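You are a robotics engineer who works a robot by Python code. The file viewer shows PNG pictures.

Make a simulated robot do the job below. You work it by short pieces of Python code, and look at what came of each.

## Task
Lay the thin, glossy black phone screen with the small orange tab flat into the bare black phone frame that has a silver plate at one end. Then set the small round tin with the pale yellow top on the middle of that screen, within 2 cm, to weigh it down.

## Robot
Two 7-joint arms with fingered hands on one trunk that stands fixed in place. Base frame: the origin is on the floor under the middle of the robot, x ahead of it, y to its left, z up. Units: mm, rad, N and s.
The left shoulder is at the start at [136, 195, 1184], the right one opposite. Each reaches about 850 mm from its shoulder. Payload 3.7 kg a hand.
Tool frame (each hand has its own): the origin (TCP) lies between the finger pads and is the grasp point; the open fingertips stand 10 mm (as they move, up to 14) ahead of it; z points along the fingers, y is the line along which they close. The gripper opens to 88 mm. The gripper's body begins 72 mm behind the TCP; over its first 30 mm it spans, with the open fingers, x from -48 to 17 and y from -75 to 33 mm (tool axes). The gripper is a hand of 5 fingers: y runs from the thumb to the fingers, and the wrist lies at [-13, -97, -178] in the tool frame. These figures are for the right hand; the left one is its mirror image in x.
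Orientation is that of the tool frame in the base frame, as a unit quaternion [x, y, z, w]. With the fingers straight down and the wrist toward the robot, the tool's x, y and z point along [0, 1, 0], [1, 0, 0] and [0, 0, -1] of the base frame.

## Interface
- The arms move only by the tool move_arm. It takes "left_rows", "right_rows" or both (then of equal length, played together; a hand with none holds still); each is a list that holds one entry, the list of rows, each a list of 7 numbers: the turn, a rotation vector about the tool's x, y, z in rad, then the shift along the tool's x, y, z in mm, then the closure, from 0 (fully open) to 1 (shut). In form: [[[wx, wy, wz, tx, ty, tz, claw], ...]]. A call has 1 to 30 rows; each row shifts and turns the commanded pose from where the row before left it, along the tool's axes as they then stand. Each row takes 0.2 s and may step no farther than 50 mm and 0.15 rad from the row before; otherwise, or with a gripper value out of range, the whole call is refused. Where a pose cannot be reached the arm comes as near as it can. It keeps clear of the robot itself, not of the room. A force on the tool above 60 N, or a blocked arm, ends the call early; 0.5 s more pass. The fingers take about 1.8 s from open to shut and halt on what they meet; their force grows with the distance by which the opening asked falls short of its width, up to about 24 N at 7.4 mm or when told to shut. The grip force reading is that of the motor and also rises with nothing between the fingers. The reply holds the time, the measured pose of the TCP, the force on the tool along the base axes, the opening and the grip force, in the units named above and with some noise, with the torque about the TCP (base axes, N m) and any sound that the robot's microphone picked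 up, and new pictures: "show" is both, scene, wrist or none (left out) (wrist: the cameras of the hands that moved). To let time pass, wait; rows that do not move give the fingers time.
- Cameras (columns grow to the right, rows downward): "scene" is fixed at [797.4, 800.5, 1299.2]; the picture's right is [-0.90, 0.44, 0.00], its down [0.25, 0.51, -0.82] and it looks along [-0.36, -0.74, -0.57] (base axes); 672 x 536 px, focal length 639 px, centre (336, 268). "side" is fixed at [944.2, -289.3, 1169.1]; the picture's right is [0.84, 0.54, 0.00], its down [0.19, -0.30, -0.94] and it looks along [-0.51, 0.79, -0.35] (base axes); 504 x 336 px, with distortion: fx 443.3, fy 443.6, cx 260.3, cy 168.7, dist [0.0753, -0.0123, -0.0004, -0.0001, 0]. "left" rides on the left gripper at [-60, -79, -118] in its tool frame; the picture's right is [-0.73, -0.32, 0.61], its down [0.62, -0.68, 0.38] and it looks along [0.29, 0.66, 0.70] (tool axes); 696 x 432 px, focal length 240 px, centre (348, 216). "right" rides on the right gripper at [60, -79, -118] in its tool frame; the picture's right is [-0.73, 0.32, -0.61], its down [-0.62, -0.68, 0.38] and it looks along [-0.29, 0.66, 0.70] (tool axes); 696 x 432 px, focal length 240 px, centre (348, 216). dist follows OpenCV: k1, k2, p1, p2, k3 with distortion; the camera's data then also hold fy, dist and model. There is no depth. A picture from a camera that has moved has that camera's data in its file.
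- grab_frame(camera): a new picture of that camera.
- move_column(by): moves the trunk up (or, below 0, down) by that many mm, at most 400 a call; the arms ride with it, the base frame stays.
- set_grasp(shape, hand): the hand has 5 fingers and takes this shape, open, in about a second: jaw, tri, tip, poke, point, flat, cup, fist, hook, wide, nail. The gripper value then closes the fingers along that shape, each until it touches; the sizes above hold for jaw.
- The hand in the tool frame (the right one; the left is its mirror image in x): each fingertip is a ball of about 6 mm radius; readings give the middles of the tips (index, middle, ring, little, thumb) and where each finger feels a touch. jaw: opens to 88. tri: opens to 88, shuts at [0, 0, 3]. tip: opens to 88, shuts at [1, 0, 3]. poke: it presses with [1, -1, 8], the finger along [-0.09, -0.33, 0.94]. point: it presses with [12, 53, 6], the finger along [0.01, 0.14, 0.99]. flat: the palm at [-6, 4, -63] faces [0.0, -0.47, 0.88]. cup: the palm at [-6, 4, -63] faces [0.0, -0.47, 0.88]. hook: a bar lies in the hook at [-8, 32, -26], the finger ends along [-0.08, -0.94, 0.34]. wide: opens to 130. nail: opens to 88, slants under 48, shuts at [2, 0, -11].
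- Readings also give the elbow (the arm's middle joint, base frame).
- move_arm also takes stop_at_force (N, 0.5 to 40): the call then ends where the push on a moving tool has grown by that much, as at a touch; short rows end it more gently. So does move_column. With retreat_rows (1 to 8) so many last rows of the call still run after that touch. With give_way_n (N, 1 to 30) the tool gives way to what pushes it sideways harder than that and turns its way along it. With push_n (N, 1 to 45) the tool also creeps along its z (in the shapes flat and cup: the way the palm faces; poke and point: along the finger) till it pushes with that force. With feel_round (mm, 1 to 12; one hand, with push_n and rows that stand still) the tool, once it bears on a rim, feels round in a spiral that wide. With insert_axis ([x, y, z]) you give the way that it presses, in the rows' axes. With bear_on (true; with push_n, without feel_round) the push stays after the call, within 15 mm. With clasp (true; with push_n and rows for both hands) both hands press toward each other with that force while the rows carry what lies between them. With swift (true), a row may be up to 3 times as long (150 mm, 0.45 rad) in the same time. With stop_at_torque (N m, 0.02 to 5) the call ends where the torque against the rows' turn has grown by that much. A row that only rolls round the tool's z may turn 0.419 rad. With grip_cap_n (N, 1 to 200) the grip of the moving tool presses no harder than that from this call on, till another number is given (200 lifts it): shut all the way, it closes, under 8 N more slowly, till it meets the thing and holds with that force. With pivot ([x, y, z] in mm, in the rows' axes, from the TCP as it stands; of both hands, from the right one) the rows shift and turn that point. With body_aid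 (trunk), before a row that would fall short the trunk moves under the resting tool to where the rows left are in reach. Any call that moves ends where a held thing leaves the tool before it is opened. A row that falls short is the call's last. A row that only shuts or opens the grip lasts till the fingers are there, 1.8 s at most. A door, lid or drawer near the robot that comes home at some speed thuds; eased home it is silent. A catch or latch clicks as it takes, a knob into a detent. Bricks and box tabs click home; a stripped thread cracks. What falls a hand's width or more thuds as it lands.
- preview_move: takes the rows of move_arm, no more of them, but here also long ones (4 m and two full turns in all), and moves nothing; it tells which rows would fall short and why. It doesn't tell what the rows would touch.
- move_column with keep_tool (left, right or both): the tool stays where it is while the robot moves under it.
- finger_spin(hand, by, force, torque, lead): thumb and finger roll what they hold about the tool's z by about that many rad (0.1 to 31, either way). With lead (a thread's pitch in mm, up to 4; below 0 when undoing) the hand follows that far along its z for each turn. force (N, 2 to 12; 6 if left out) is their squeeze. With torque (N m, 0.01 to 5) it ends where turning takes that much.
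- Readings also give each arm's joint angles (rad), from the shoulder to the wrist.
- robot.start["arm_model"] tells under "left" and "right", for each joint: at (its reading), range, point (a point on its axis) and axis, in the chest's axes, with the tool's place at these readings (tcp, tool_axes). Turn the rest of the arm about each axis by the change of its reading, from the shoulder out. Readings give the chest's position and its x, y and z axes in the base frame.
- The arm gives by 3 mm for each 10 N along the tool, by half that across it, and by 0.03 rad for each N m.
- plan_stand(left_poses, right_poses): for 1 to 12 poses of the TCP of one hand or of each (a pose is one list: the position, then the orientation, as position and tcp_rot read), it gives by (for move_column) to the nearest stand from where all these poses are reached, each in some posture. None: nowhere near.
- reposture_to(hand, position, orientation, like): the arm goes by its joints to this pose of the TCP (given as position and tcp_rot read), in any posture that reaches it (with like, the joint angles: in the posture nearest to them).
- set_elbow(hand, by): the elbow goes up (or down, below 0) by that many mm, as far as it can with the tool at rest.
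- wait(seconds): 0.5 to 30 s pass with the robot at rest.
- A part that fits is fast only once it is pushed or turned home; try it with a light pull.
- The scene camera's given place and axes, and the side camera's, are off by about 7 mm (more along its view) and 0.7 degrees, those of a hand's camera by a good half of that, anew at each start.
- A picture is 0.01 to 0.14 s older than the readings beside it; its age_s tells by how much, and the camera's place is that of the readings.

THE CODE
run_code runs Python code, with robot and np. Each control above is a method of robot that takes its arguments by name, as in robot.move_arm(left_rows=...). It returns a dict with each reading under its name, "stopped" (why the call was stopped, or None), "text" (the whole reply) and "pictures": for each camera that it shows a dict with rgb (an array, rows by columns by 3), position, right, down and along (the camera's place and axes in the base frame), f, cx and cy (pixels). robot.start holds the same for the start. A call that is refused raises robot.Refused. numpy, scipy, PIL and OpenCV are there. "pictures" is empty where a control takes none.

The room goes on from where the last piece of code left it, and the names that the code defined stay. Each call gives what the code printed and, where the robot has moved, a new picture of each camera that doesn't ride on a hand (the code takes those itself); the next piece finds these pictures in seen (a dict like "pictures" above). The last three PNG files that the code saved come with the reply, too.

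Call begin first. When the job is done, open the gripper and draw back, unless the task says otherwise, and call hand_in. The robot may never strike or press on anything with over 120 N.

Request:
begin()

```text
The code runs in /workdir/runs/start0.
time: 0.0
left_position: [330.1, 417.0, 966.7]
left_tcp_rot: [0.707, 0.708, 0.0, 0.0]
left_ft_force: [-0.4, 0.7, 0.9]
left_wrist_torque: [-0.01, -0.02, 0.01]
left_width: 87.6
left_grasp_force: 0.1
left_shape: jaw
left_fingertips: [[-4.7, 48.1, 1.9], [9.6, 50.2, 2.3], [22.4, 49.6, 0.1], [35.8, 48.3, -16.4], [-0.1, -49.3, 0.7]]
left_joint angles: [-0.485, 0.616, 1.148, 2.51, 1.227, -1.475, 0.024]
left_elbow: [-35.3, 409.4, 992.7]
right_position: [524.9, 13.6, 1043.7]
right_tcp_rot: [0.707, 0.707, 0.0, -0.001]
right_ft_force: [-0.1, 0.5, 0.4]
right_wrist_torque: [-0.04, 0.03, -0.02]
right_width: 87.6
right_grasp_force: 0.1
right_shape: jaw
right_fingertips: [[4.8, 48.3, 1.7], [-8.2, 50.0, 2.6], [-23.1, 50.0, 0.9], [-36.5, 48.1, -16.0], [-0.1, -50.2, 1.1]]
right_joint angles: [1.73, 0.398, -1.312, 2.166, -2.227, 1.871, -1.573]
right_elbow: [451.8, -296.0, 1147.1]
trunk travel left (down, up): [-204.0, 211.0]
chest position: [116.2, -0.9, 1188.7]
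chest axes: [[0.9576, -0.0002, -0.2881], [0.0002, 1.0, 0.0], [0.2881, -0.0001, 0.9576]]
at 0 s; pictures: scene, side
```

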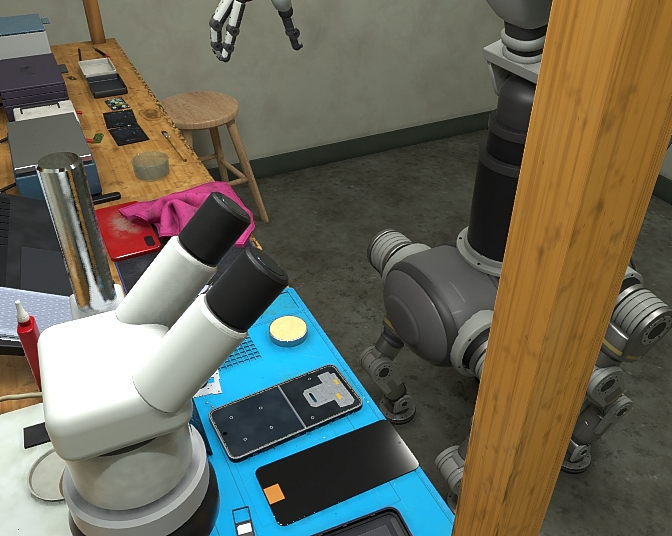

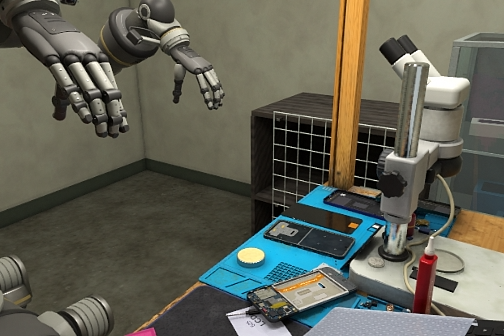

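```python
from PIL import Image
import numpy as np, cv2
print(robot.start.keys())
for k,v in robot.start.items():
    if k not in('pictures','text'): print(k,v)
def save(p,name,s=1,box=None):
    im=Image.fromarray(np.asarray(p['rgb']).astype(np.uint8))
    if box: im=im.crop(box)
    im=im.resize((int(im.width*s),int(im.height*s)),Image.LANCZOS); im.save(name)
P=robot.start['pictures']
for k in P: print(k,{a:b for a,b in P[k].items() if a!='rgb'})
save(P['scene'],'a.png',4,(180,290,470,536))
save(P['side'],'b.png',4,(190,160,450,336))
r=robot.grab_frame(camera='left'); print(r.keys()); L=r['pictures']['left']
r=robot.grab_frame(camera='right'); R=r['pictures']['right']
Image.fromarray(np.vstack([L['rgb'],R['rgb']])).resize((1044,1296)).save('c.png')
```

```text
dict_keys(['stopped', 'text', 'time', 'left_position', 'left_tcp_rot', 'left_ft_force', 'left_wrist_torque', 'left_width', 'left_grasp_force', 'left_shape', 'left_fingertips', 'left_joint angles', 'left_elbow', 'right_position', 'right_tcp_rot', 'right_ft_force', 'right_wrist_torque', 'right_width', 'right_grasp_force', 'right_shape', 'right_fingertips', 'right_joint angles', 'right_elbow', 'trunk travel left (down, up)', 'chest position', 'chest axes', 'pictures', 'arm_model'])
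stopped None
time 0.0
left_position [330.1, 417.0, 966.7]
left_tcp_rot [0.707, 0.708, 0.0, 0.0]
left_ft_force [-0.4, 0.7, 0.9]
left_wrist_torque [-0.01, -0.02, 0.01]
left_width 87.6
left_grasp_force 0.1
left_shape jaw
left_fingertips [[-4.7, 48.1, 1.9], [9.6, 50.2, 2.3], [22.4, 49.6, 0.1], [35.8, 48.3, -16.4], [-0.1, -49.3, 0.7]]
left_joint angles [-0.485, 0.616, 1.148, 2.51, 1.227, -1.475, 0.024]
left_elbow [-35.3, 409.4, 992.7]
right_position [524.9, 13.6, 1043.7]
right_tcp_rot [0.707, 0.707, 0.0, -0.001]
right_ft_force [-0.1, 0.5, 0.4]
right_wrist_torque [-0.04, 0.03, -0.02]
right_width 87.6
right_grasp_force 0.1
right_shape jaw
right_fingertips [[4.8, 48.3, 1.7], [-8.2, 50.0, 2.6], [-23.1, 50.0, 0.9], [-36.5, 48.1, -16.0], [-0.1, -50.2, 1.1]]
right_joint angles [1.73, 0.398, -1.312, 2.166, -2.227, 1.871, -1.573]
right_elbow [451.8, -296.0, 1147.1]
trunk travel left (down, up) [-204.0, 211.0]
chest position [116.2, -0.9, 1188.7]
chest axes [[0.9576, -0.0002, -0.2881], [0.0002, 1.0, 0.0], [0.2881, -0.0001, 0.9576]]
arm_model {'left': {'at': [-0.48433, 0.61523, 1.14878, 2.50926, 1.22732, -1.47463, 0.02513], 'range': [[-1.15192, 2.96706], [-0.40143, 2.56563], [-2.56563, 2.56563], [0.03491, 2.51327], [-2.86234, 2.86234], [-2.00713, 2.00713], [-3.00197, 3.00197]], 'point': [[20.0, 125.0, 0.0], [20.0, 195.0, 0.0], [-18.0, 252.6, -72.1], [-88.3, 409.4, -232.2], [-14.9, 435.2, -165.1], [124.2, 429.9, -9.4], [168.6, 429.9, -41.9]], 'axis': [[0.0, -1.0, 0.0], [0.885, 0.0, -0.4657], [0.3803, -0.5772, 0.7227], [0.6972, -0.3345, -0.6341], [-0.666, 0.0252, -0.7456], [-0.0152, -0.9997, -0.0203], [-0.8064, 0.0002, 0.5914]], 'slides': [False, False, False, False, False, False, False], 'tcp': [268.2, 417.3, -151.7], 'tool_axes': [[0.0003, 1.0, 0.0001], [0.9576, -0.0003, 0.2881], [0.2881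, 0.0, -0.9576]]}, 'right': {'at': [1.72875, 0.39828, -1.31249, 2.16613, -2.22687, 1.87117, -1.57289], 'range': [[-1.15192, 2.96706], [-0.40143, 2.56563], [-2.56563, 2.56563], [0.03491, 2.51327], [-2.86234, 2.86234], [-2.00713, 2.00713], [-3.00197, 3.00197]], 'point': [[20.0, -125.0, 0.0], [20.0, -195.0, 0.0], [110.9, -233.7, 14.5], [332.8, -297.3, 57.6], [337.7, -198.1, 83.8], [288.2, 1.5, 120.7], [332.5, 1.5, 88.1]], 'axis': [[0.0, -1.0, 0.0], [0.1573, 0.0, -0.9875], [0.9102, -0.3879, 0.145], [-0.25, -0.2355, 0.9392], [-0.2371, 0.9553, 0.1765], [-0.5914, 0.0022, -0.8064], [0.8064, -0.0003, -0.5914]], 'slides': [False, False, False, False, False, False, False], 'tcp': [432.2, 14.0, -21.7], 'tool_axes': [[0.0003, 1.0, -0.0001], [0.9576, -0.0003, 0.2881], [0.2881, -0.0002, -0.9576]]}}
scene {'position': array([ 797.4,  800.5, 1299.2]), 'right': array([-0.8968,  0.4424,  0.    ]), 'down': array([ 0.253 ,  0.5129, -0.8203]), 'along': array([-0.3629, -0.7357, -0.5719]), 'f': 638.6, 'cx': 336.0, 'cy': 268.0, 'age_s': 0.07}
right {'position': array([ 445.3,   72.4, 1161.5]), 'right': array([ 0.3211, -0.7265,  0.6075]), 'down': array([-0.6812, -0.6228, -0.3848]), 'along': array([ 0.6579, -0.2903, -0.6948]), 'f': 239.9, 'cx': 348.0, 'cy': 216.0, 'age_s': 0.035}
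left {'position': array([ 251.2,  358.8, 1085.4]), 'right': array([-0.3229, -0.7261, -0.6071]), 'down': array([-0.681 ,  0.6237, -0.3837]), 'along': array([ 0.6573,  0.2895, -0.6958]), 'f': 239.9, 'cx': 348.0, 'cy': 216.0, 'age_s': 0.025}
side {'position': array([ 944.2, -289.3, 1169.1]), 'right': array([0.8409, 0.5412, 0.    ]), 'down': array([ 0.1916, -0.2977, -0.9352]), 'along': array([-0.5062,  0.7864, -0.354 ]), 'f': 443.3, 'cx': 260.3, 'cy': 168.7, 'fy': 443.6, 'dist': array([ 0.0753, -0.0123, -0.0004, -0.0001,  0.    ]), 'model': 'radial', 'age_s': 0.116}
dict_keys(['stopped', 'text', 'taken', 'pictures'])
at 0 s; pictures: a.png, b.png, c.png
```

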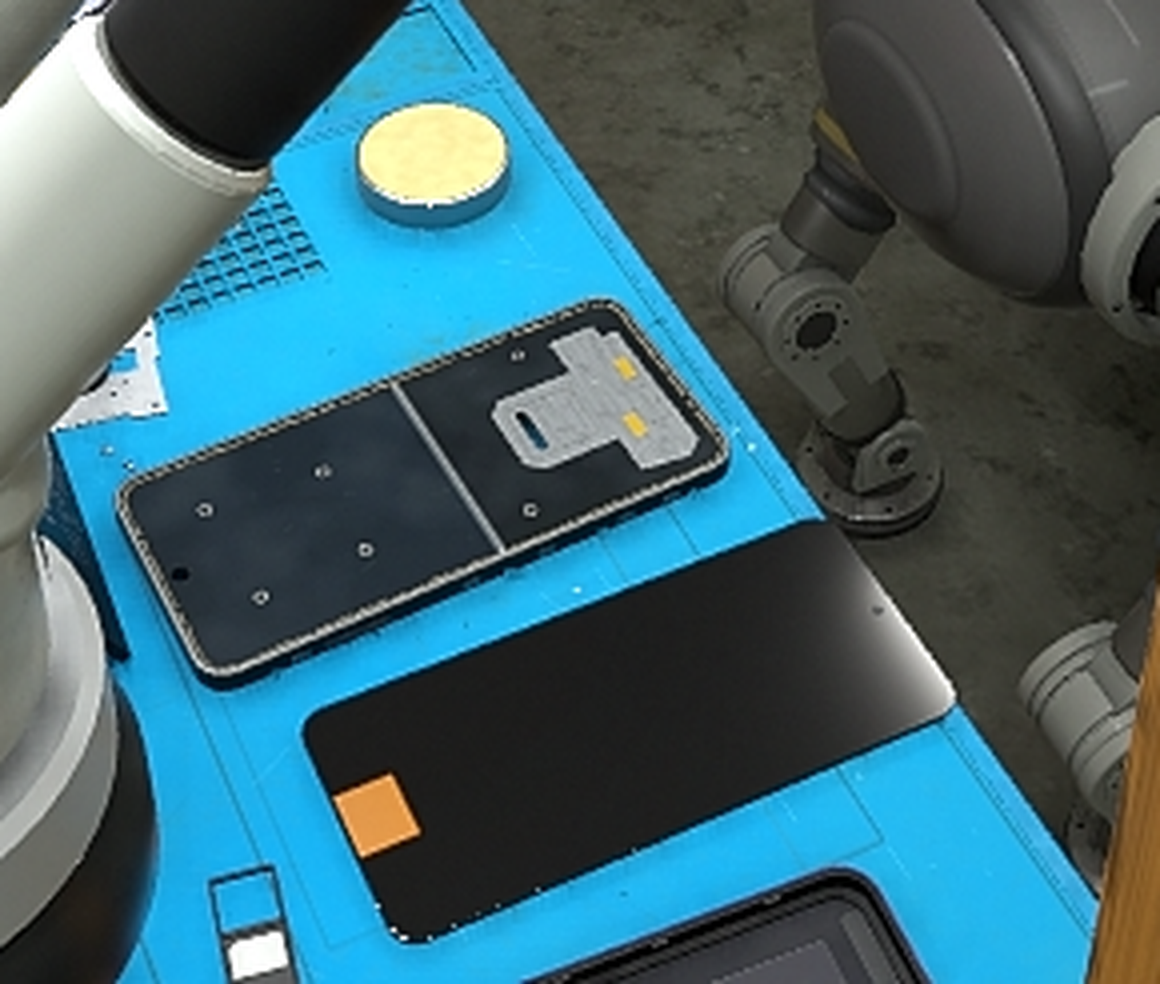

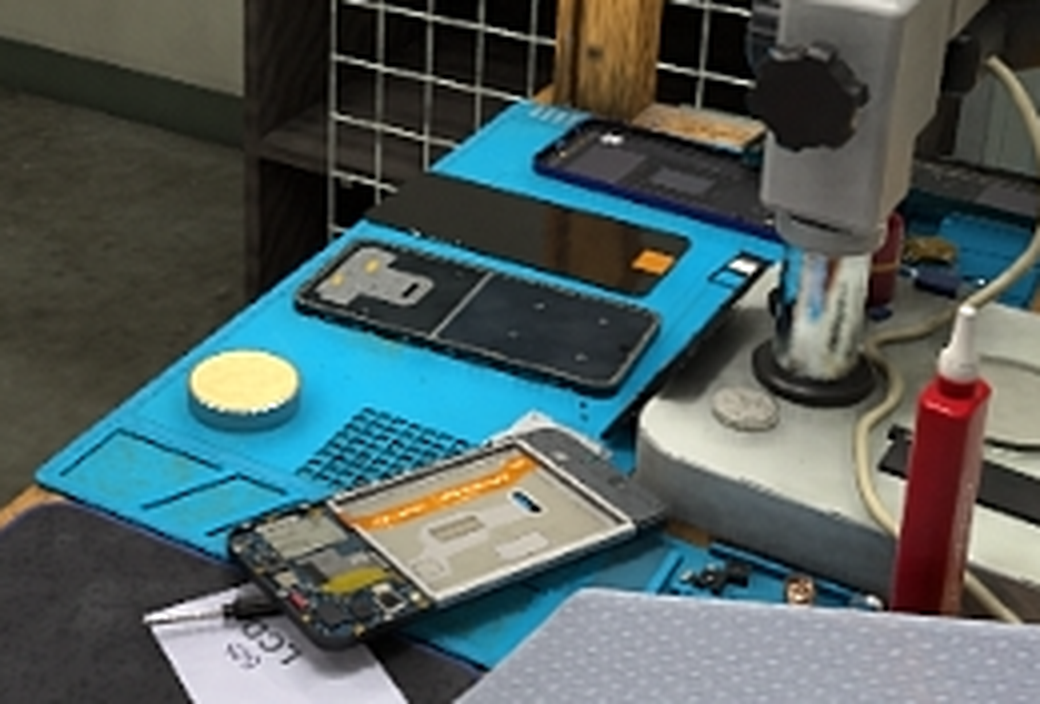

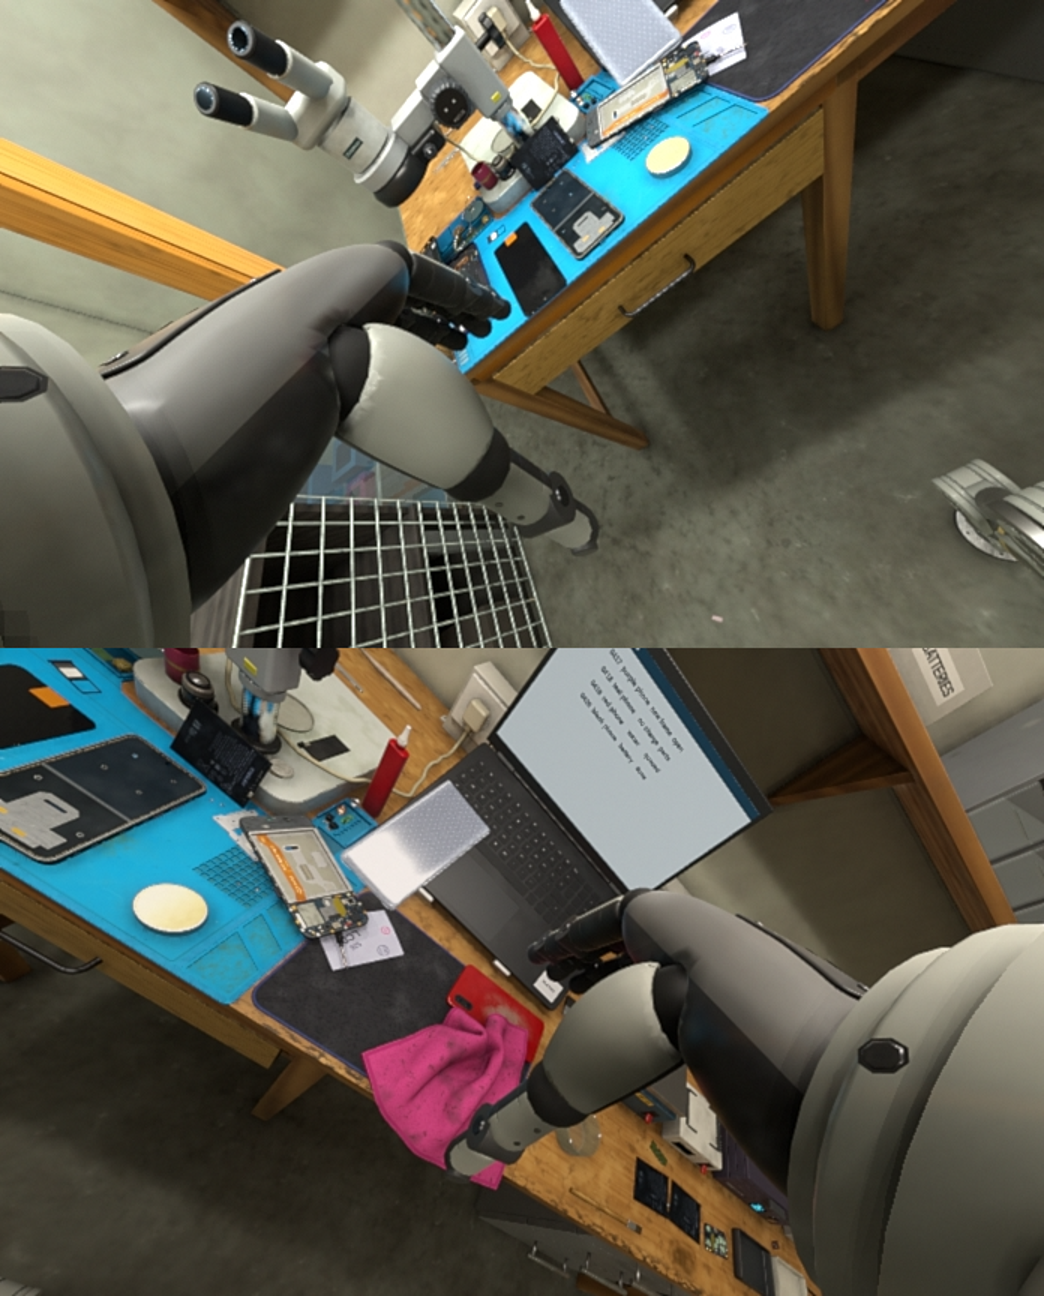

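```python
def ray(p,u,v):
    f=p['f']; fy=p.get('fy',f)
    if 'dist' in p and p.get('dist') is not None:
        K=np.array([[f,0,p['cx']],[0,fy,p['cy']],[0,0,1]],float)
        x,y=cv2.undistortPoints(np.array([[[u,v]]],float),K,np.array(p['dist'],float))[0,0]
    else: x,y=(u-p['cx'])/f,(v-p['cy'])/fy
    d=np.array(p['along'])+x*np.array(p['right'])+y*np.array(p['down'])
    return np.array(p['position'],float),d/np.linalg.norm(d)
def proj(p,X):
    X=np.atleast_2d(np.array(X,float))-p['position']
    z=X@p['along']; x=X@p['right']/z; y=X@p['down']/z
    if 'dist' in p and p.get('dist') is not None:
        k1,k2,p1,p2,k3=p['dist']; r2=x*x+y*y; g=1+k1*r2+k2*r2*r2+k3*r2**3
        x,y=x*g+2*p1*x*y+p2*(r2+2*x*x),y*g+p1*(r2+2*y*y)+2*p2*x*y
    return np.stack([p['cx']+p['f']*x,p['cy']+p.get('fy',p['f'])*y],1)
def tri(obs):
    A=np.zeros((3,3));b=np.zeros(3)
    rs=[ray(*o) for o in obs]
    for o,d in rs:
        M=np.eye(3)-np.outer(d,d);A+=M;b+=M@o
    X=np.linalg.solve(A,b)
    return X.round(1),[round(float(np.linalg.norm(np.cross(X-o,d))),1) for o,d in rs]
def onz(p,u,v,z):
    o,d=ray(p,u,v); return (o+d*(z-o[2])/d[2]).round(1)
S=P['scene'];D=P['side']
sc=lambda x,y:(S,180+x/4,290+y/4)
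sd=lambda x,y:(D,190+x/4,160+y/4)
lf=lambda x,y:(L,x/1.5,y/1.5)
rt=lambda x,y:(R,x/1.5,y/1.5-432)
print('tin',tri([sc(433,153),sd(244,380),lf(667,155),rt(170,907)]))
print('tab',tri([sc(377,815),sd(652,262),lf(511,239),rt(47,696)]))
print('slot',tri([sc(531,430),sd(411,291),rt(57,806)]))
save(L,'a.png',6,(290,70,480,260))
save(R,'b.png',5,(0,0,230,240))
```

```text
tin (array([587.7, 236.4, 783.5]), [7.0, 5.8, 4.7, 2.3])
tab (array([686.1, 440.3, 774.8]), [3.2, 5.9, 5.4, 2.3])
slot (array([605.6, 344.7, 778.2]), [4.7, 4.5, 3.9])
at 0 s; pictures: a.png, b.png
```

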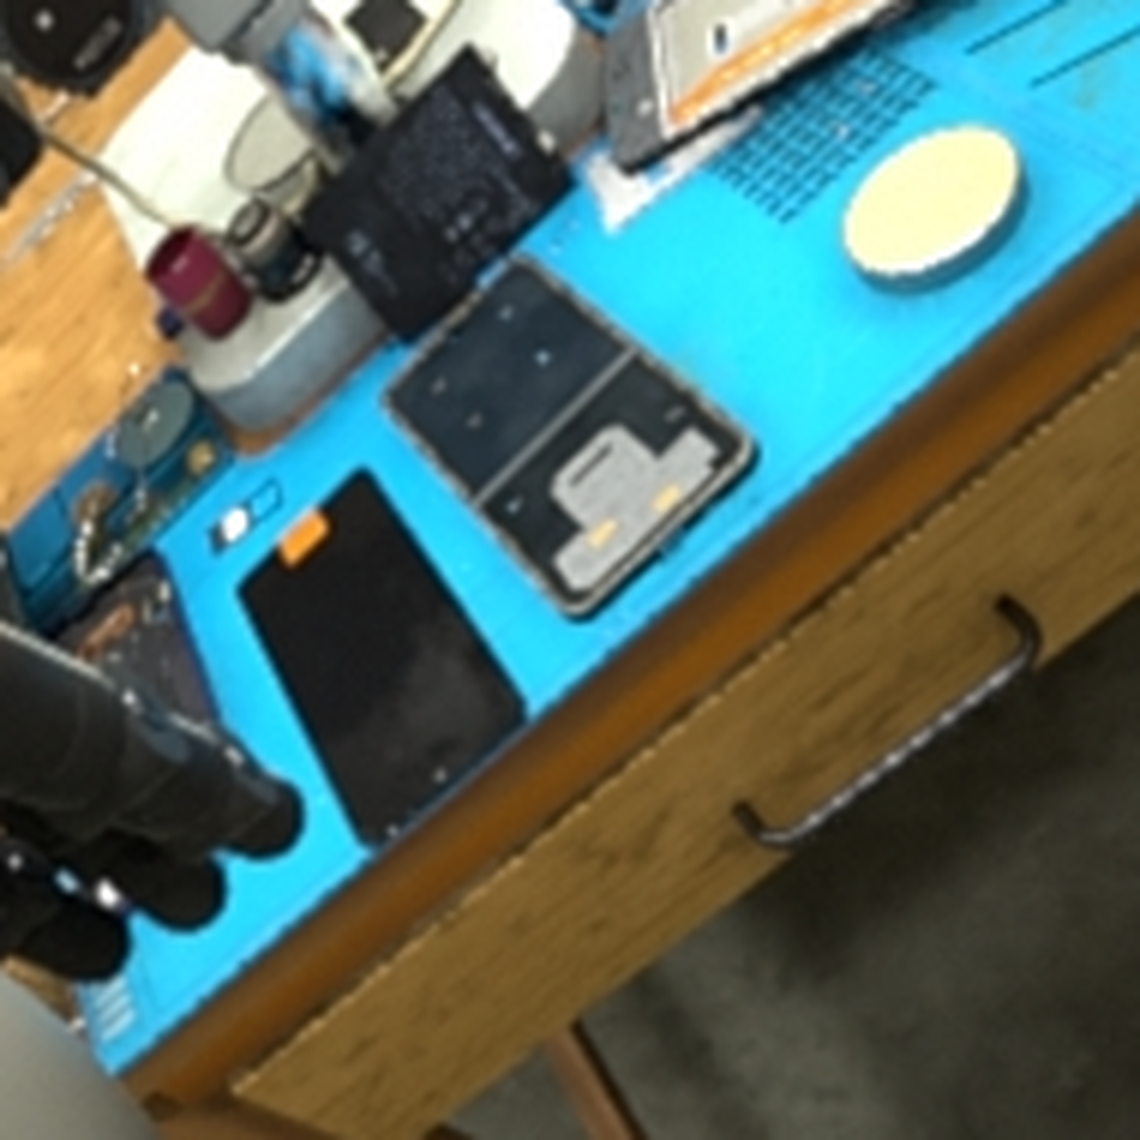

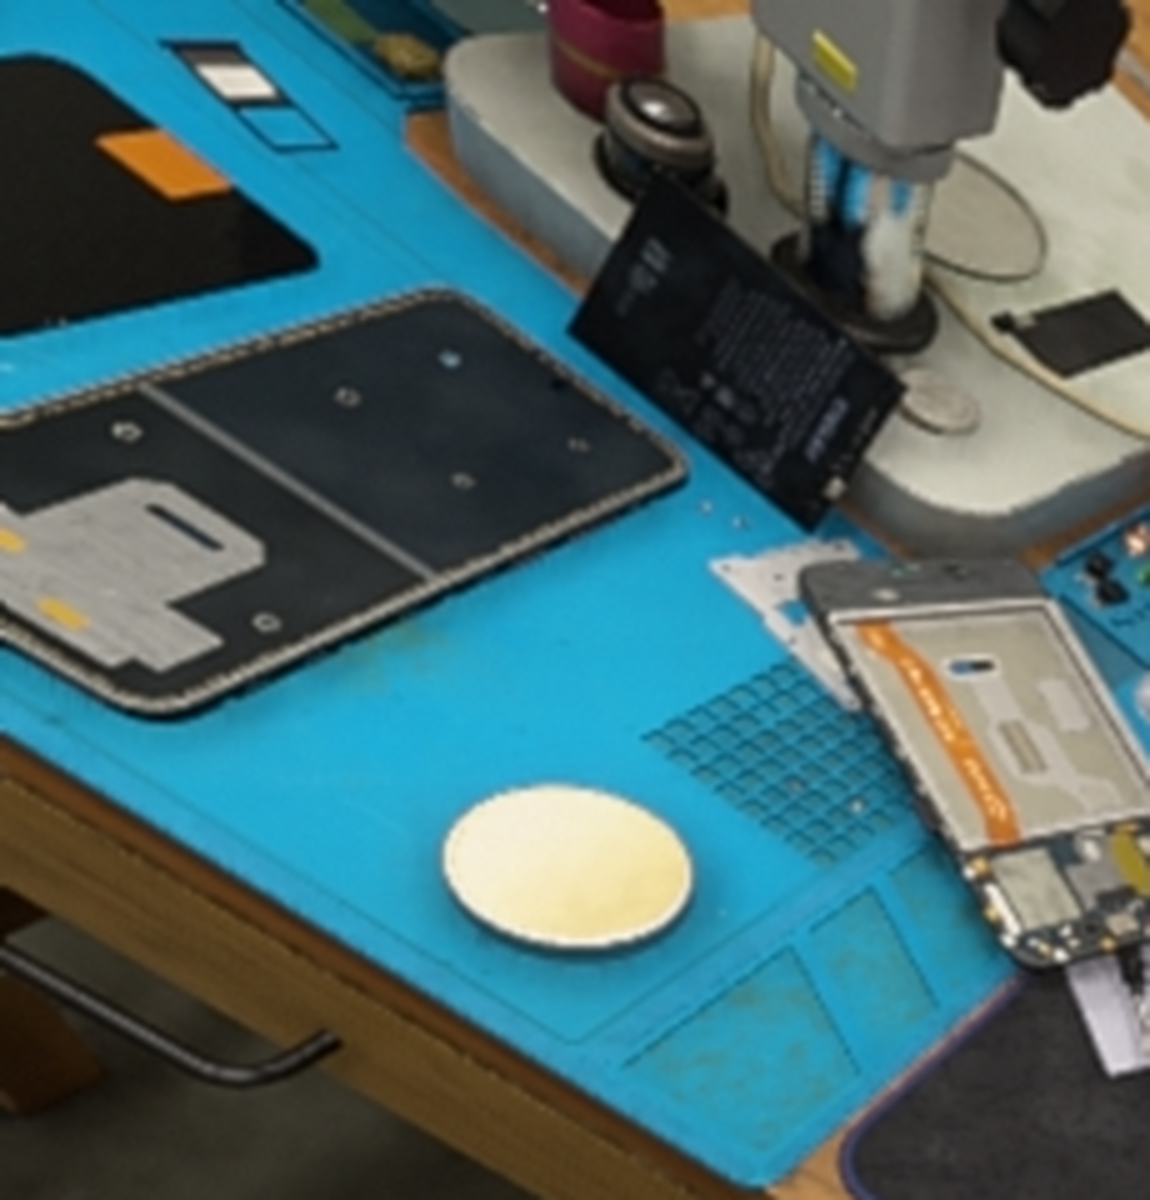

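```python
def ortho(p,z,xr=(500,780),yr=(180,580),s=2.5,grid=20,lab=True):
    # image: up=+x, left=+y
    ys=np.arange(yr[1],yr[0],-1/s); xs=np.arange(xr[1],xr[0],-1/s)
    Y,X=np.meshgrid(ys,xs)
    uv=proj(p,np.stack([X.ravel(),Y.ravel(),np.full(X.size,z)],1)).astype(np.float32).reshape(X.shape+(2,))
    im=cv2.remap(np.ascontiguousarray(p['rgb']).astype(np.uint8),uv[...,0]-0.5,uv[...,1]-0.5,cv2.INTER_CUBIC)
    if grid:
        ov=im.copy()
        for x in range(int(np.ceil(xr[0]/grid)*grid),int(xr[1]),grid):
            r_=int(round((xr[1]-x)*s)); cv2.line(ov,(0,r_),(im.shape[1],r_),(255,255,255),1)
        for y in range(int(np.ceil(yr[0]/grid)*grid),int(yr[1]),grid):
            c=int(round((yr[1]-y)*s)); cv2.line(ov,(c,0),(c,im.shape[0]),(255,255,255),1)
        im=cv2.addWeighted(im,0.78,ov,0.22,0)
        for x in range(int(np.ceil(xr[0]/grid)*grid),int(xr[1]),grid):
            cv2.putText(im,str(x),(0,int((xr[1]-x)*s)),0,0.4,(255,255,0),1)
        for y in range(int(np.ceil(yr[0]/grid)*grid),int(yr[1]),grid):
            cv2.putText(im,str(y),(int((yr[1]-y)*s),12),0,0.4,(255,255,0),1)
    return im
def sv(im,n): Image.fromarray(im).save(n)
sv(np.vstack([ortho(S,774),ortho(D,774)]),'a.png')
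sv(np.vstack([ortho(L,774),ortho(R,774)]),'b.png')
save(D,'c.png',3,(280,0,504,336))
print('eye1',tri([(S,231,208),(D,404,39),lf(241,38)]))
print('eye2',tri([(S,268,266),(D,391,42),lf(206,99)]))
print('eye1b',tri([(S,231,208),(D,391,42),lf(241,38)]))
print('eye2b',tri([(S,268,266),(D,404,39),lf(206,99)]))
```

```text
eye1 (array([ 718.7,  478.9, 1111.1]), [11.2, 11.0, 3.9])
eye2 (array([ 698.1,  530.4, 1103.4]), [6.7, 7.9, 8.1])
eye1b (array([ 708. ,  472.3, 1107.8]), [2.9, 6.1, 3.8])
eye2b (array([ 710. ,  538.9, 1107.5]), [2.6, 5.8, 3.8])
at 0 s; pictures: a.png, b.png, c.png
```

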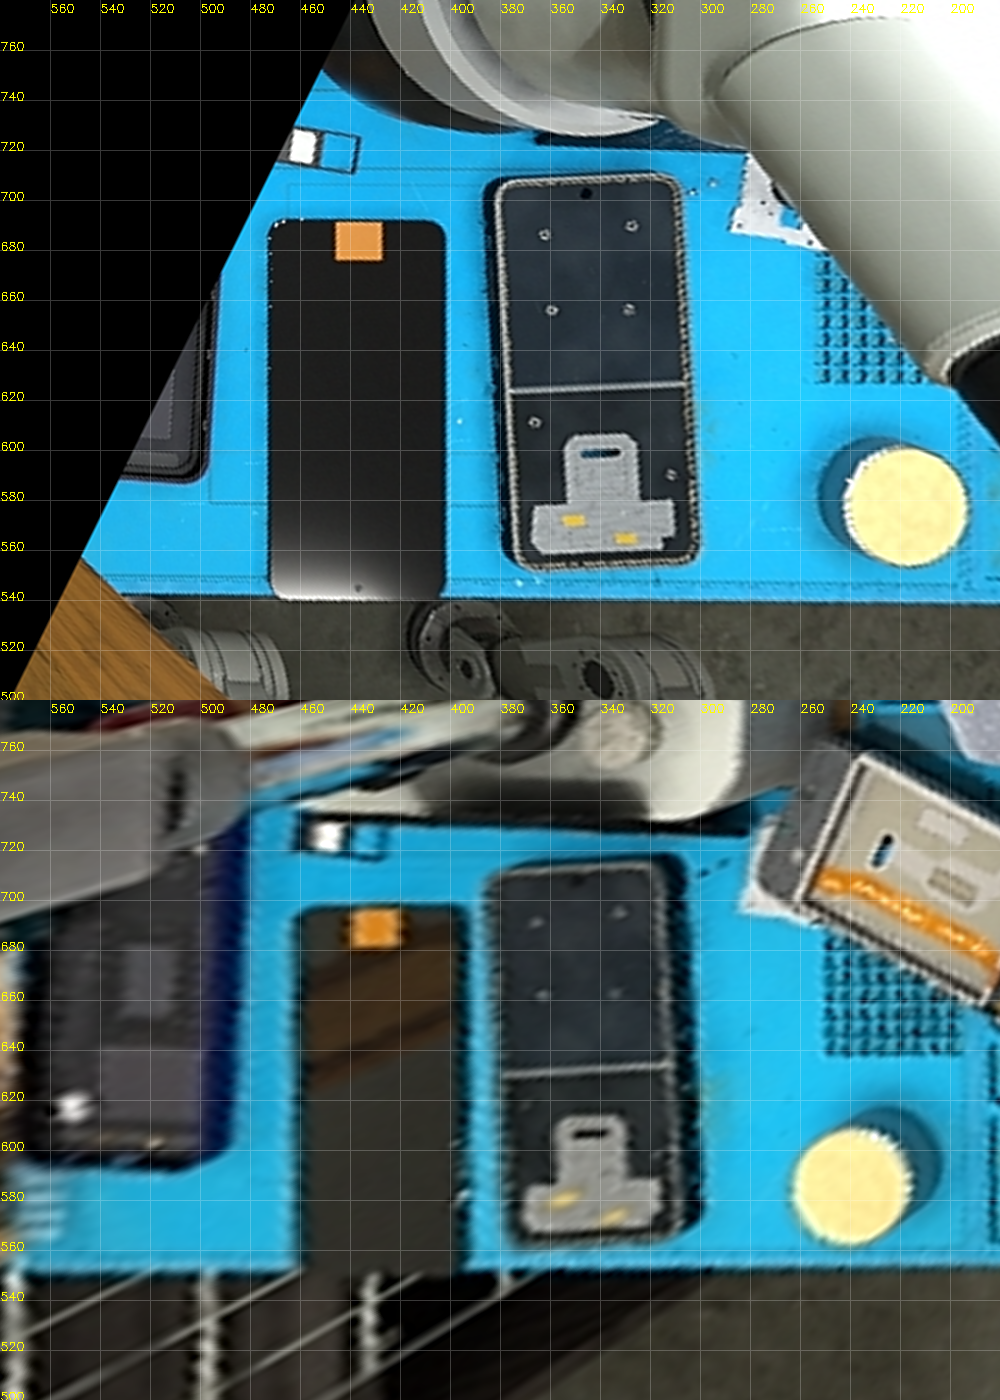

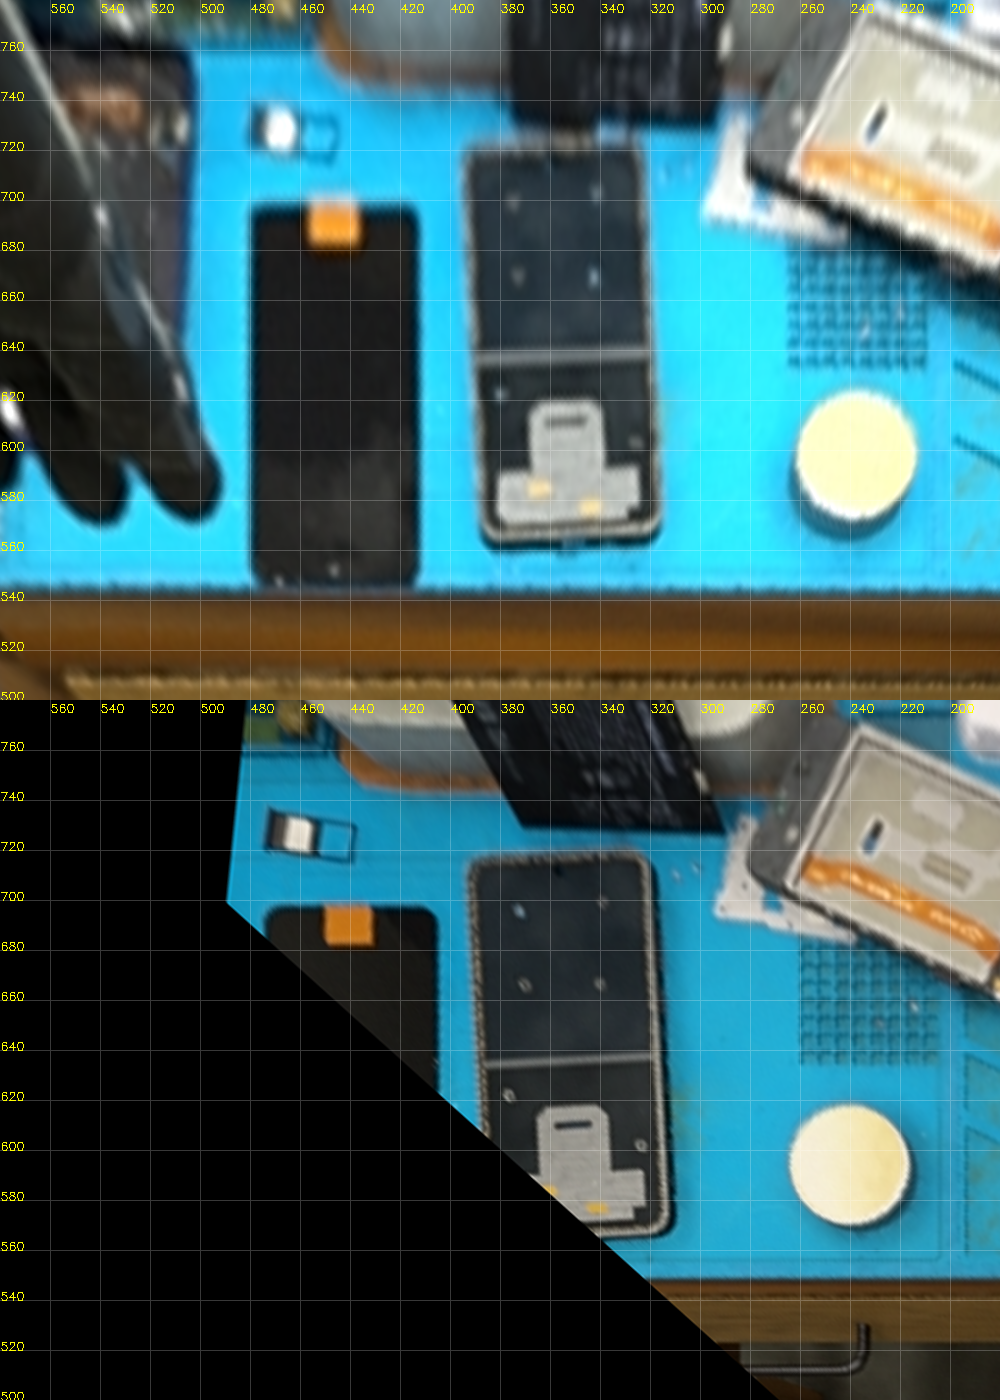

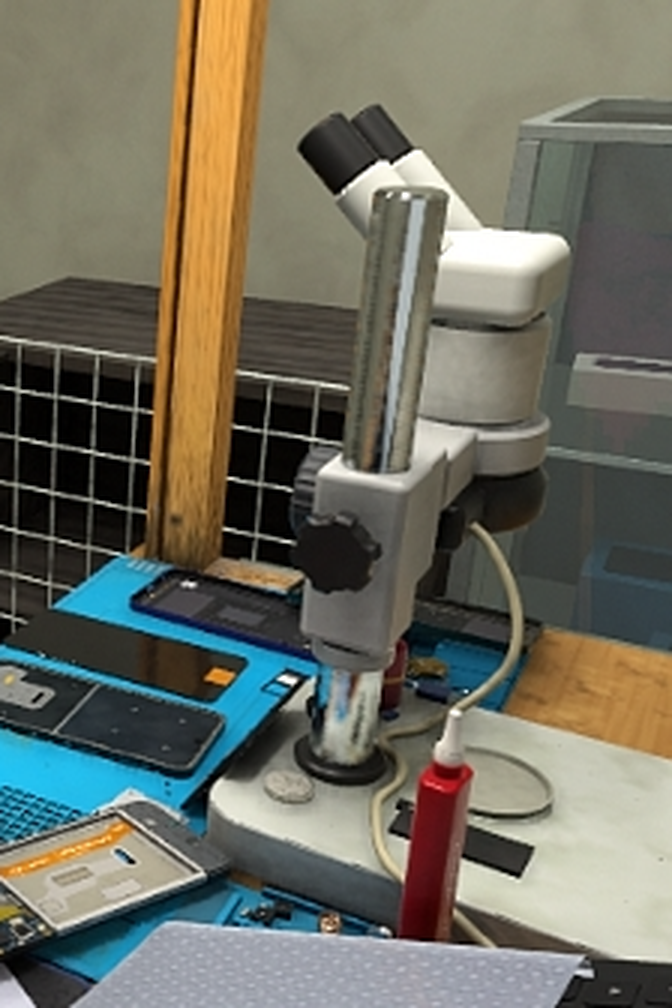

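```python
from scipy.spatial.transform import Rotation as Rot
print('post',onz(D,280+160/3,562/3,775),onz(D,280+200/3,568/3,775),onz(D,280+222/3,558/3,775))
st={k:v for k,v in robot.start.items()}
clo={'left':0.0,'right':0.0}
def upd(r):
    for k,v in r.items():
        if k not in('pictures',): st[k]=v
    return r
def pose(h): return np.array(st[h+'_position'],float),Rot.from_quat(st[h+'_tcp_rot'])
def Rz(yaw,tilt=0,roll=0):
    # fingers down; yaw(deg)=direction of tool y from base +x; tilt about tool x; roll about tool y
    return Rot.from_euler('z',yaw,degrees=True)*Rot.from_matrix(np.array([[0,1,0],[1,0,0],[0,0,-1]]).T)*Rot.from_euler('XY',[tilt,roll],degrees=True)
def mkrows(p0,R0,p1,R1,c,step=25,astep=0.1,n=None):
    p1=np.array(p1,float); rv=(R0.inv()*R1).as_rotvec()
    if n is None: n=max(1,int(np.ceil(max(np.linalg.norm(p1-p0)/step,np.linalg.norm(rv)/astep))))
    rows=[];Rc=R0
    for i in range(n):
        t=Rc.inv().apply((p1-p0)/n); rows.append([*map(float,rv/n),*map(float,t),float(c)]); Rc=Rc*Rot.from_rotvec(rv/n)
    return rows
def rep(h,r=None):
    p,R_=pose(h)
    print(h,'t',st['time'],'pos',p,'y',R_.apply([0,1,0]).round(3),'z',R_.apply([0,0,1]).round(3),'F',st[h+'_ft_force'],'w',st[h+'_width'],'g',st[h+'_grasp_force'],'stop',st.get('stopped'))
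def go(h,p1=None,R1=None,c=None,step=25,astep=0.1,quiet=False,**kw):
    p0,R0=pose(h)
    if p1 is None:p1=p0
    if R1 is None:R1=R0
    if c is not None: clo[h]=c
    rows=mkrows(p0,R0,p1,R1,clo[h],step,astep)
    for i in range(0,len(rows),30):
        r=upd(robot.move_arm(**{h+'_rows':[rows[i:i+30]]},**kw))
        if r['stopped']: break
    if not quiet: rep(h)
    return r
def prev(h,wps):
    p0,R0=pose(h);rows=[]
    for p1,R1 in wps:
        rows+=mkrows(p0,R0,p1,R1,clo[h],100,0.4);p0,R0=np.array(p1,float),R1
    r=robot.preview_move(**{h+'_rows':[rows]}); print(r['text']); return r
def grab(c): return robot.grab_frame(camera=c)['pictures'][c]
def PQ(p,R_): return [*map(float,p),*map(float,R_.as_quat())]
print(robot.plan_stand(left_poses=[PQ([620,440,778],Rz(-90)),PQ([520,440,778],Rz(-90)),PQ([638,348,785],Rz(90)),PQ([638,348,785],Rz(-90)),PQ([587,237,780],Rz(0))])['text'])
prev('left',[([470,380,880],Rz(0))])
r=go('left',[470,380,880],Rz(0)); print(r['text'])
L1=grab('left'); save(L1,'a.png',2)
```

```text
post [583.5 575.5 775. ] [613.  581.2 775. ] [619.5 608.  775. ]
by: None
every row is in reach
left fingertips at the last pose, as now bent (base frame): [[518.0, 375.0, 878.0], [519.0, 389.0, 877.0], [519.0, 403.0, 880.0], [517.0, 416.0, 896.0], [419.0, 380.0, 879.0]]
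left t 1.9 pos [469.7 380.1 879.7] y [ 1.     0.001 -0.003] z [-0.003 -0.    -1.   ] F [-0.5, -0.2, 0.0] w 87.7 g 0.0 stop None
time: 1.9
left_position: [469.7, 380.1, 879.7]
left_tcp_rot: [0.707, 0.708, -0.001, -0.001]
left_ft_force: [-0.5, -0.2, 0.0]
left_wrist_torque: [0.04, 0.0, 0.01]
left_width: 87.7
left_grasp_force: 0.0
left_shape: jaw
left_fingertips: [[-4.7, 48.1, 1.9], [9.6, 50.2, 2.3], [22.4, 49.6, 0.1], [35.8, 48.3, -16.4], [-0.1, -49.3, 0.7]]
left_joint angles: [-0.11, 0.873, 0.389, 2.239, 0.803, -1.25, 0.304]
left_elbow: [80.0, 457.8, 984.7]
right_position: [524.8, 13.6, 1043.8]
right_tcp_rot: [0.707, 0.707, 0.0, -0.001]
right_ft_force: [-0.7, 0.7, 0.0]
right_wrist_torque: [0.03, 0.02, 0.02]
right_width: 87.6
right_grasp_force: 0.0
right_shape: jaw
right_fingertips: [[4.8, 48.3, 1.7], [-8.2, 50.0, 2.6], [-23.1, 50.0, 0.9], [-36.5, 48.1, -16.0], [-0.1, -50.2, 1.1]]
right_joint angles: [1.73, 0.398, -1.312, 2.166, -2.227, 1.871, -1.573]
right_elbow: [451.8, -296.0, 1147.1]
left joints allow a turn about the tool's z of: [3.665, -1.047]
trunk travel left (down, up): [-204.0, 211.0]
chest position: [116.1, -0.9, 1188.7]
chest axes: [[0.9576, 0.0, -0.288], [0.0, 1.0, 0.0], [0.288, 0.0, 0.9576]]
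at 2 s; pictures: scene, side, a.png
```

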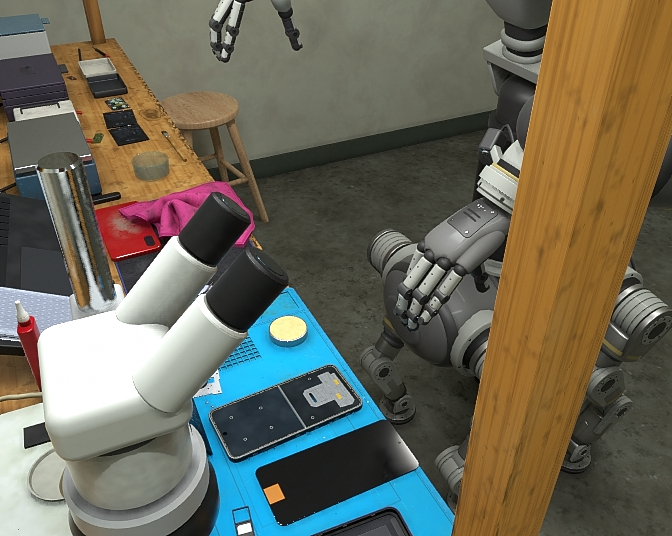

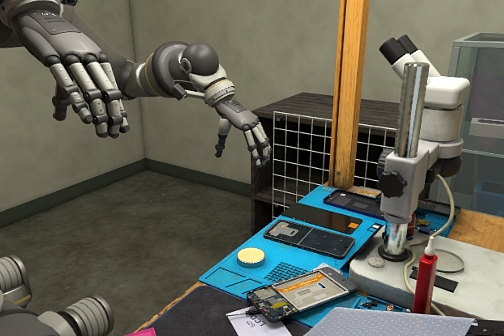

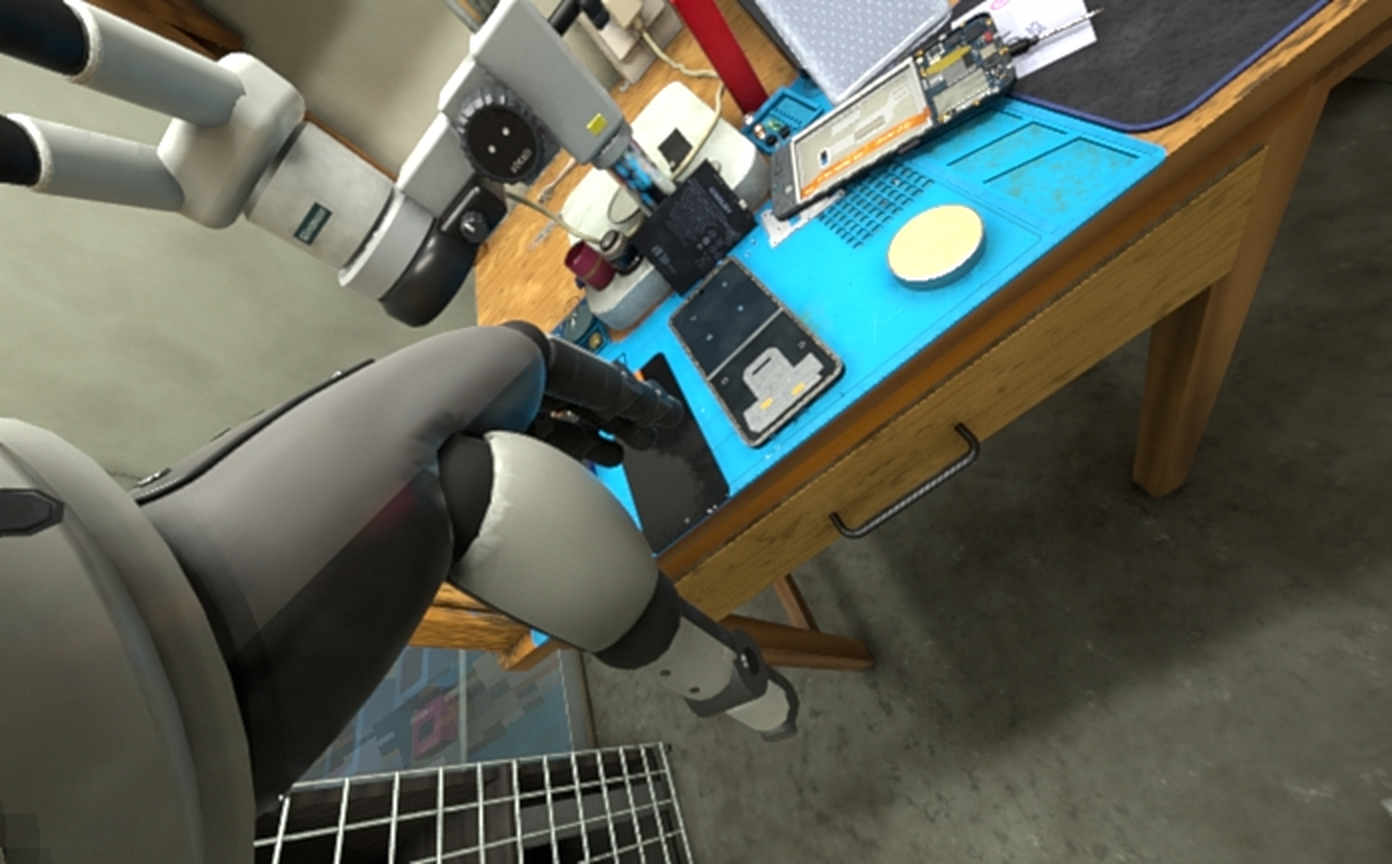

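```python
for h in('left','right'):
  for nm,p in(('scr',[620,440,778]),('scr_out',[520,440,778]),('frame',[638,348,785]),('frame_near',[580,348,785]),('tin',[587,237,780])):
    out=[]
    for yaw in(-135,-90,-45,0,45,90,135):
        r=robot.plan_stand(**{h+'_poses':[PQ(p,Rz(yaw))]}); out.append((yaw,r.get('by')))
    print(h,nm,out)
print(r['text'])
sv(np.vstack([ortho(L1,774)]),'a.png')
```

```text
left scr [(-135, None), (-90, None), (-45, 0.0), (0, 0.0), (45, 0.0), (90, 0.0), (135, None)]
left scr_out [(-135, 0.0), (-90, 0.0), (-45, 0.0), (0, 0.0), (45, 0.0), (90, 0.0), (135, 0.0)]
left frame [(-135, None), (-90, None), (-45, 0.0), (0, 0.0), (45, 0.0), (90, 0.0), (135, 0.0)]
left frame_near [(-135, 0.0), (-90, 0.0), (-45, 0.0), (0, 0.0), (45, 0.0), (90, 0.0), (135, 0.0)]
left tin [(-135, 0.0), (-90, 0.0), (-45, 0.0), (0, 0.0), (45, 0.0), (90, 0.0), (135, 0.0)]
right scr [(-135, None), (-90, None), (-45, None), (0, None), (45, None), (90, None), (135, None)]
right scr_out [(-135, None), (-90, None), (-45, None), (0, None), (45, None), (90, None), (135, None)]
right frame [(-135, None), (-90, None), (-45, None), (0, None), (45, None), (90, None), (135, None)]
right frame_near [(-135, None), (-90, None), (-45, None), (0, None), (45, -100.0), (90, -200.0), (135, None)]
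right tin [(-135, None), (-90, None), (-45, None), (0, -100.0), (45, -100.0), (90, -100.0), (135, -200.0)]
by: -200.0
at 2 s; pictures: scene, side, a.png
```

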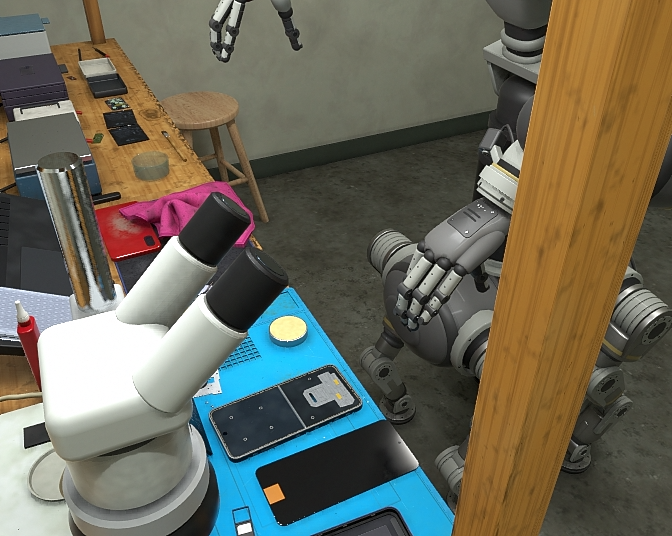

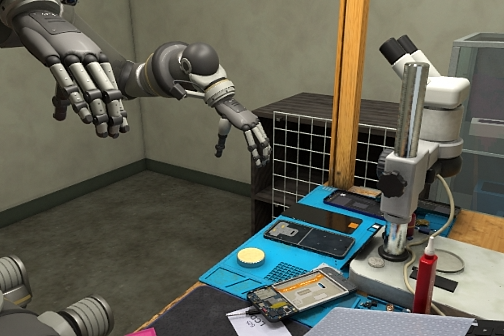

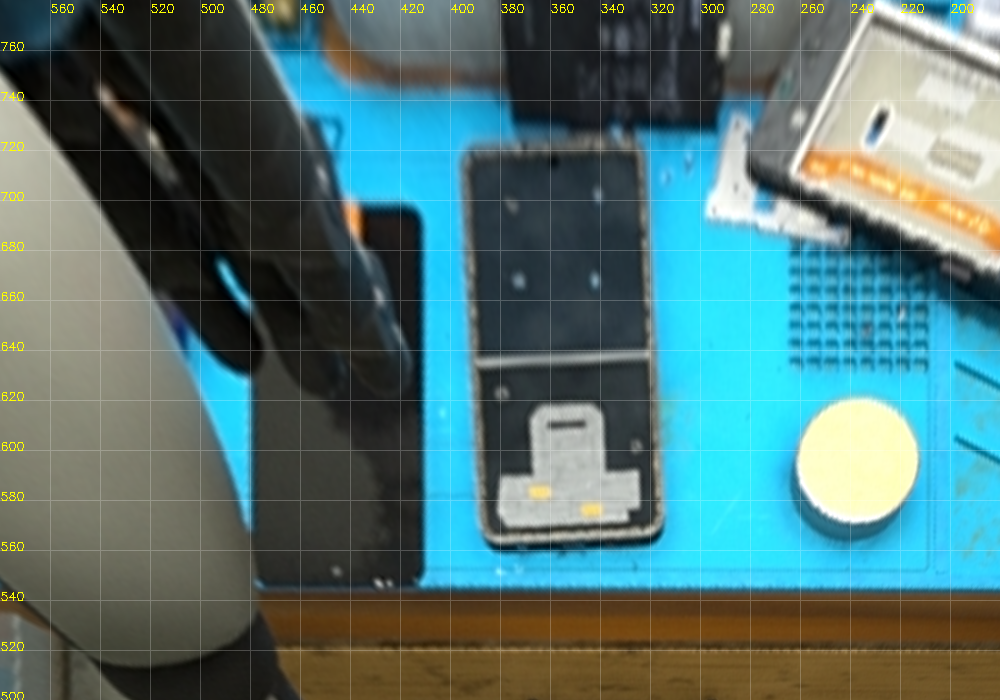

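```python
l1=lambda x,y:(L1,x/2,y/2)
d3=lambda x,y:(D,280+x/3,y/3)
print('front knob centre',tri([l1(500,140),lf(450,101),]))
print('yellow label',tri([l1(597,124),lf(496,100),(R,835/5,60/5)]))
print('objective bottom',tri([l1(420,322),lf(393,203)]))
print('head label',tri([l1(313,224),lf(352,148)]))
print('battery top r',tri([l1(708,164),(L,290+467/6,70+47/6),(R,905/5,383/5)]))
print('battery top l',tri([l1(632,235),(L,290+300/6,70+215/6),(R,665/5,175/5)]))
# post: planes from the scene camera
for u,v in((455,520),(550,0),(545,530),(660,150)):
    o,d=ray(S,u,v); print((u,v),[(o+d*(y-o[1])/d[1]).round(0) for y in(580,620)])
for u,v in((330,180),(340,0),(353,185),(369,0)):
    o,d=ray(D,u,v); print((u,v),[(o+d*(y-o[1])/d[1]).round(0) for y in(580,620)])
for u,v in((0,140/1.5),(270/1.5,272/1.5),(0,205/1.5),(200/1.5,297/1.5)):
    o,d=ray(L,u,v); print((u,v),[(o+d*(y-o[1])/d[1]).round(0) for y in(580,620)])
```

```text
front knob centre (array([752. , 381.3, 936.4]), [2.1, 2.1])
yellow label (array([775.9, 334.7, 889.4]), [2.3, 2.1, 2.3])
objective bottom (array([777.5, 538.1, 900.6]), [1.4, 1.4])
head label (array([767.7, 506.9, 985.3]), [0.1, 0.1])
battery top r (array([762.7, 293.3, 820.8]), [0.9, 1.8, 1.0])
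battery top l (array([762.8, 371.1, 824. ]), [1.7, 2.1, 2.7])
(455, 520) [array([587., 580., 861.]), array([625., 620., 941.])]
(550, 0) [array([ 586.,  580., 1237.]), array([ 624.,  620., 1248.])]
(545, 530) [array([477., 580., 773.]), array([535., 620., 868.])]
(660, 150) [array([ 483.,  580., 1146.]), array([ 540.,  620., 1174.])]
(330, 180) [array([572., 580., 789.]), array([555., 620., 771.])]
(340, 0) [array([ 569.,  580., 1167.]), array([ 552.,  620., 1166.])]
(353, 185) [array([627., 580., 789.]), array([613., 620., 772.])]
(369, 0) [array([ 628.,  580., 1166.]), array([ 613.,  620., 1166.])]
(0, 93.33333333333333) [array([ 570.,  580., 1168.]), array([ 627.,  620., 1183.])]
(180.0, 181.33333333333334) [array([ 558.,  580., 1018.]), array([ 613.,  620., 1006.])]
(0, 136.66666666666666) [array([ 514.,  580., 1146.]), array([ 562.,  620., 1157.])]
(133.33333333333334, 198.0) [array([ 498.,  580., 1055.]), array([ 543.,  620., 1049.])]
at 2 s; pictures: none, as the robot has not moved
```

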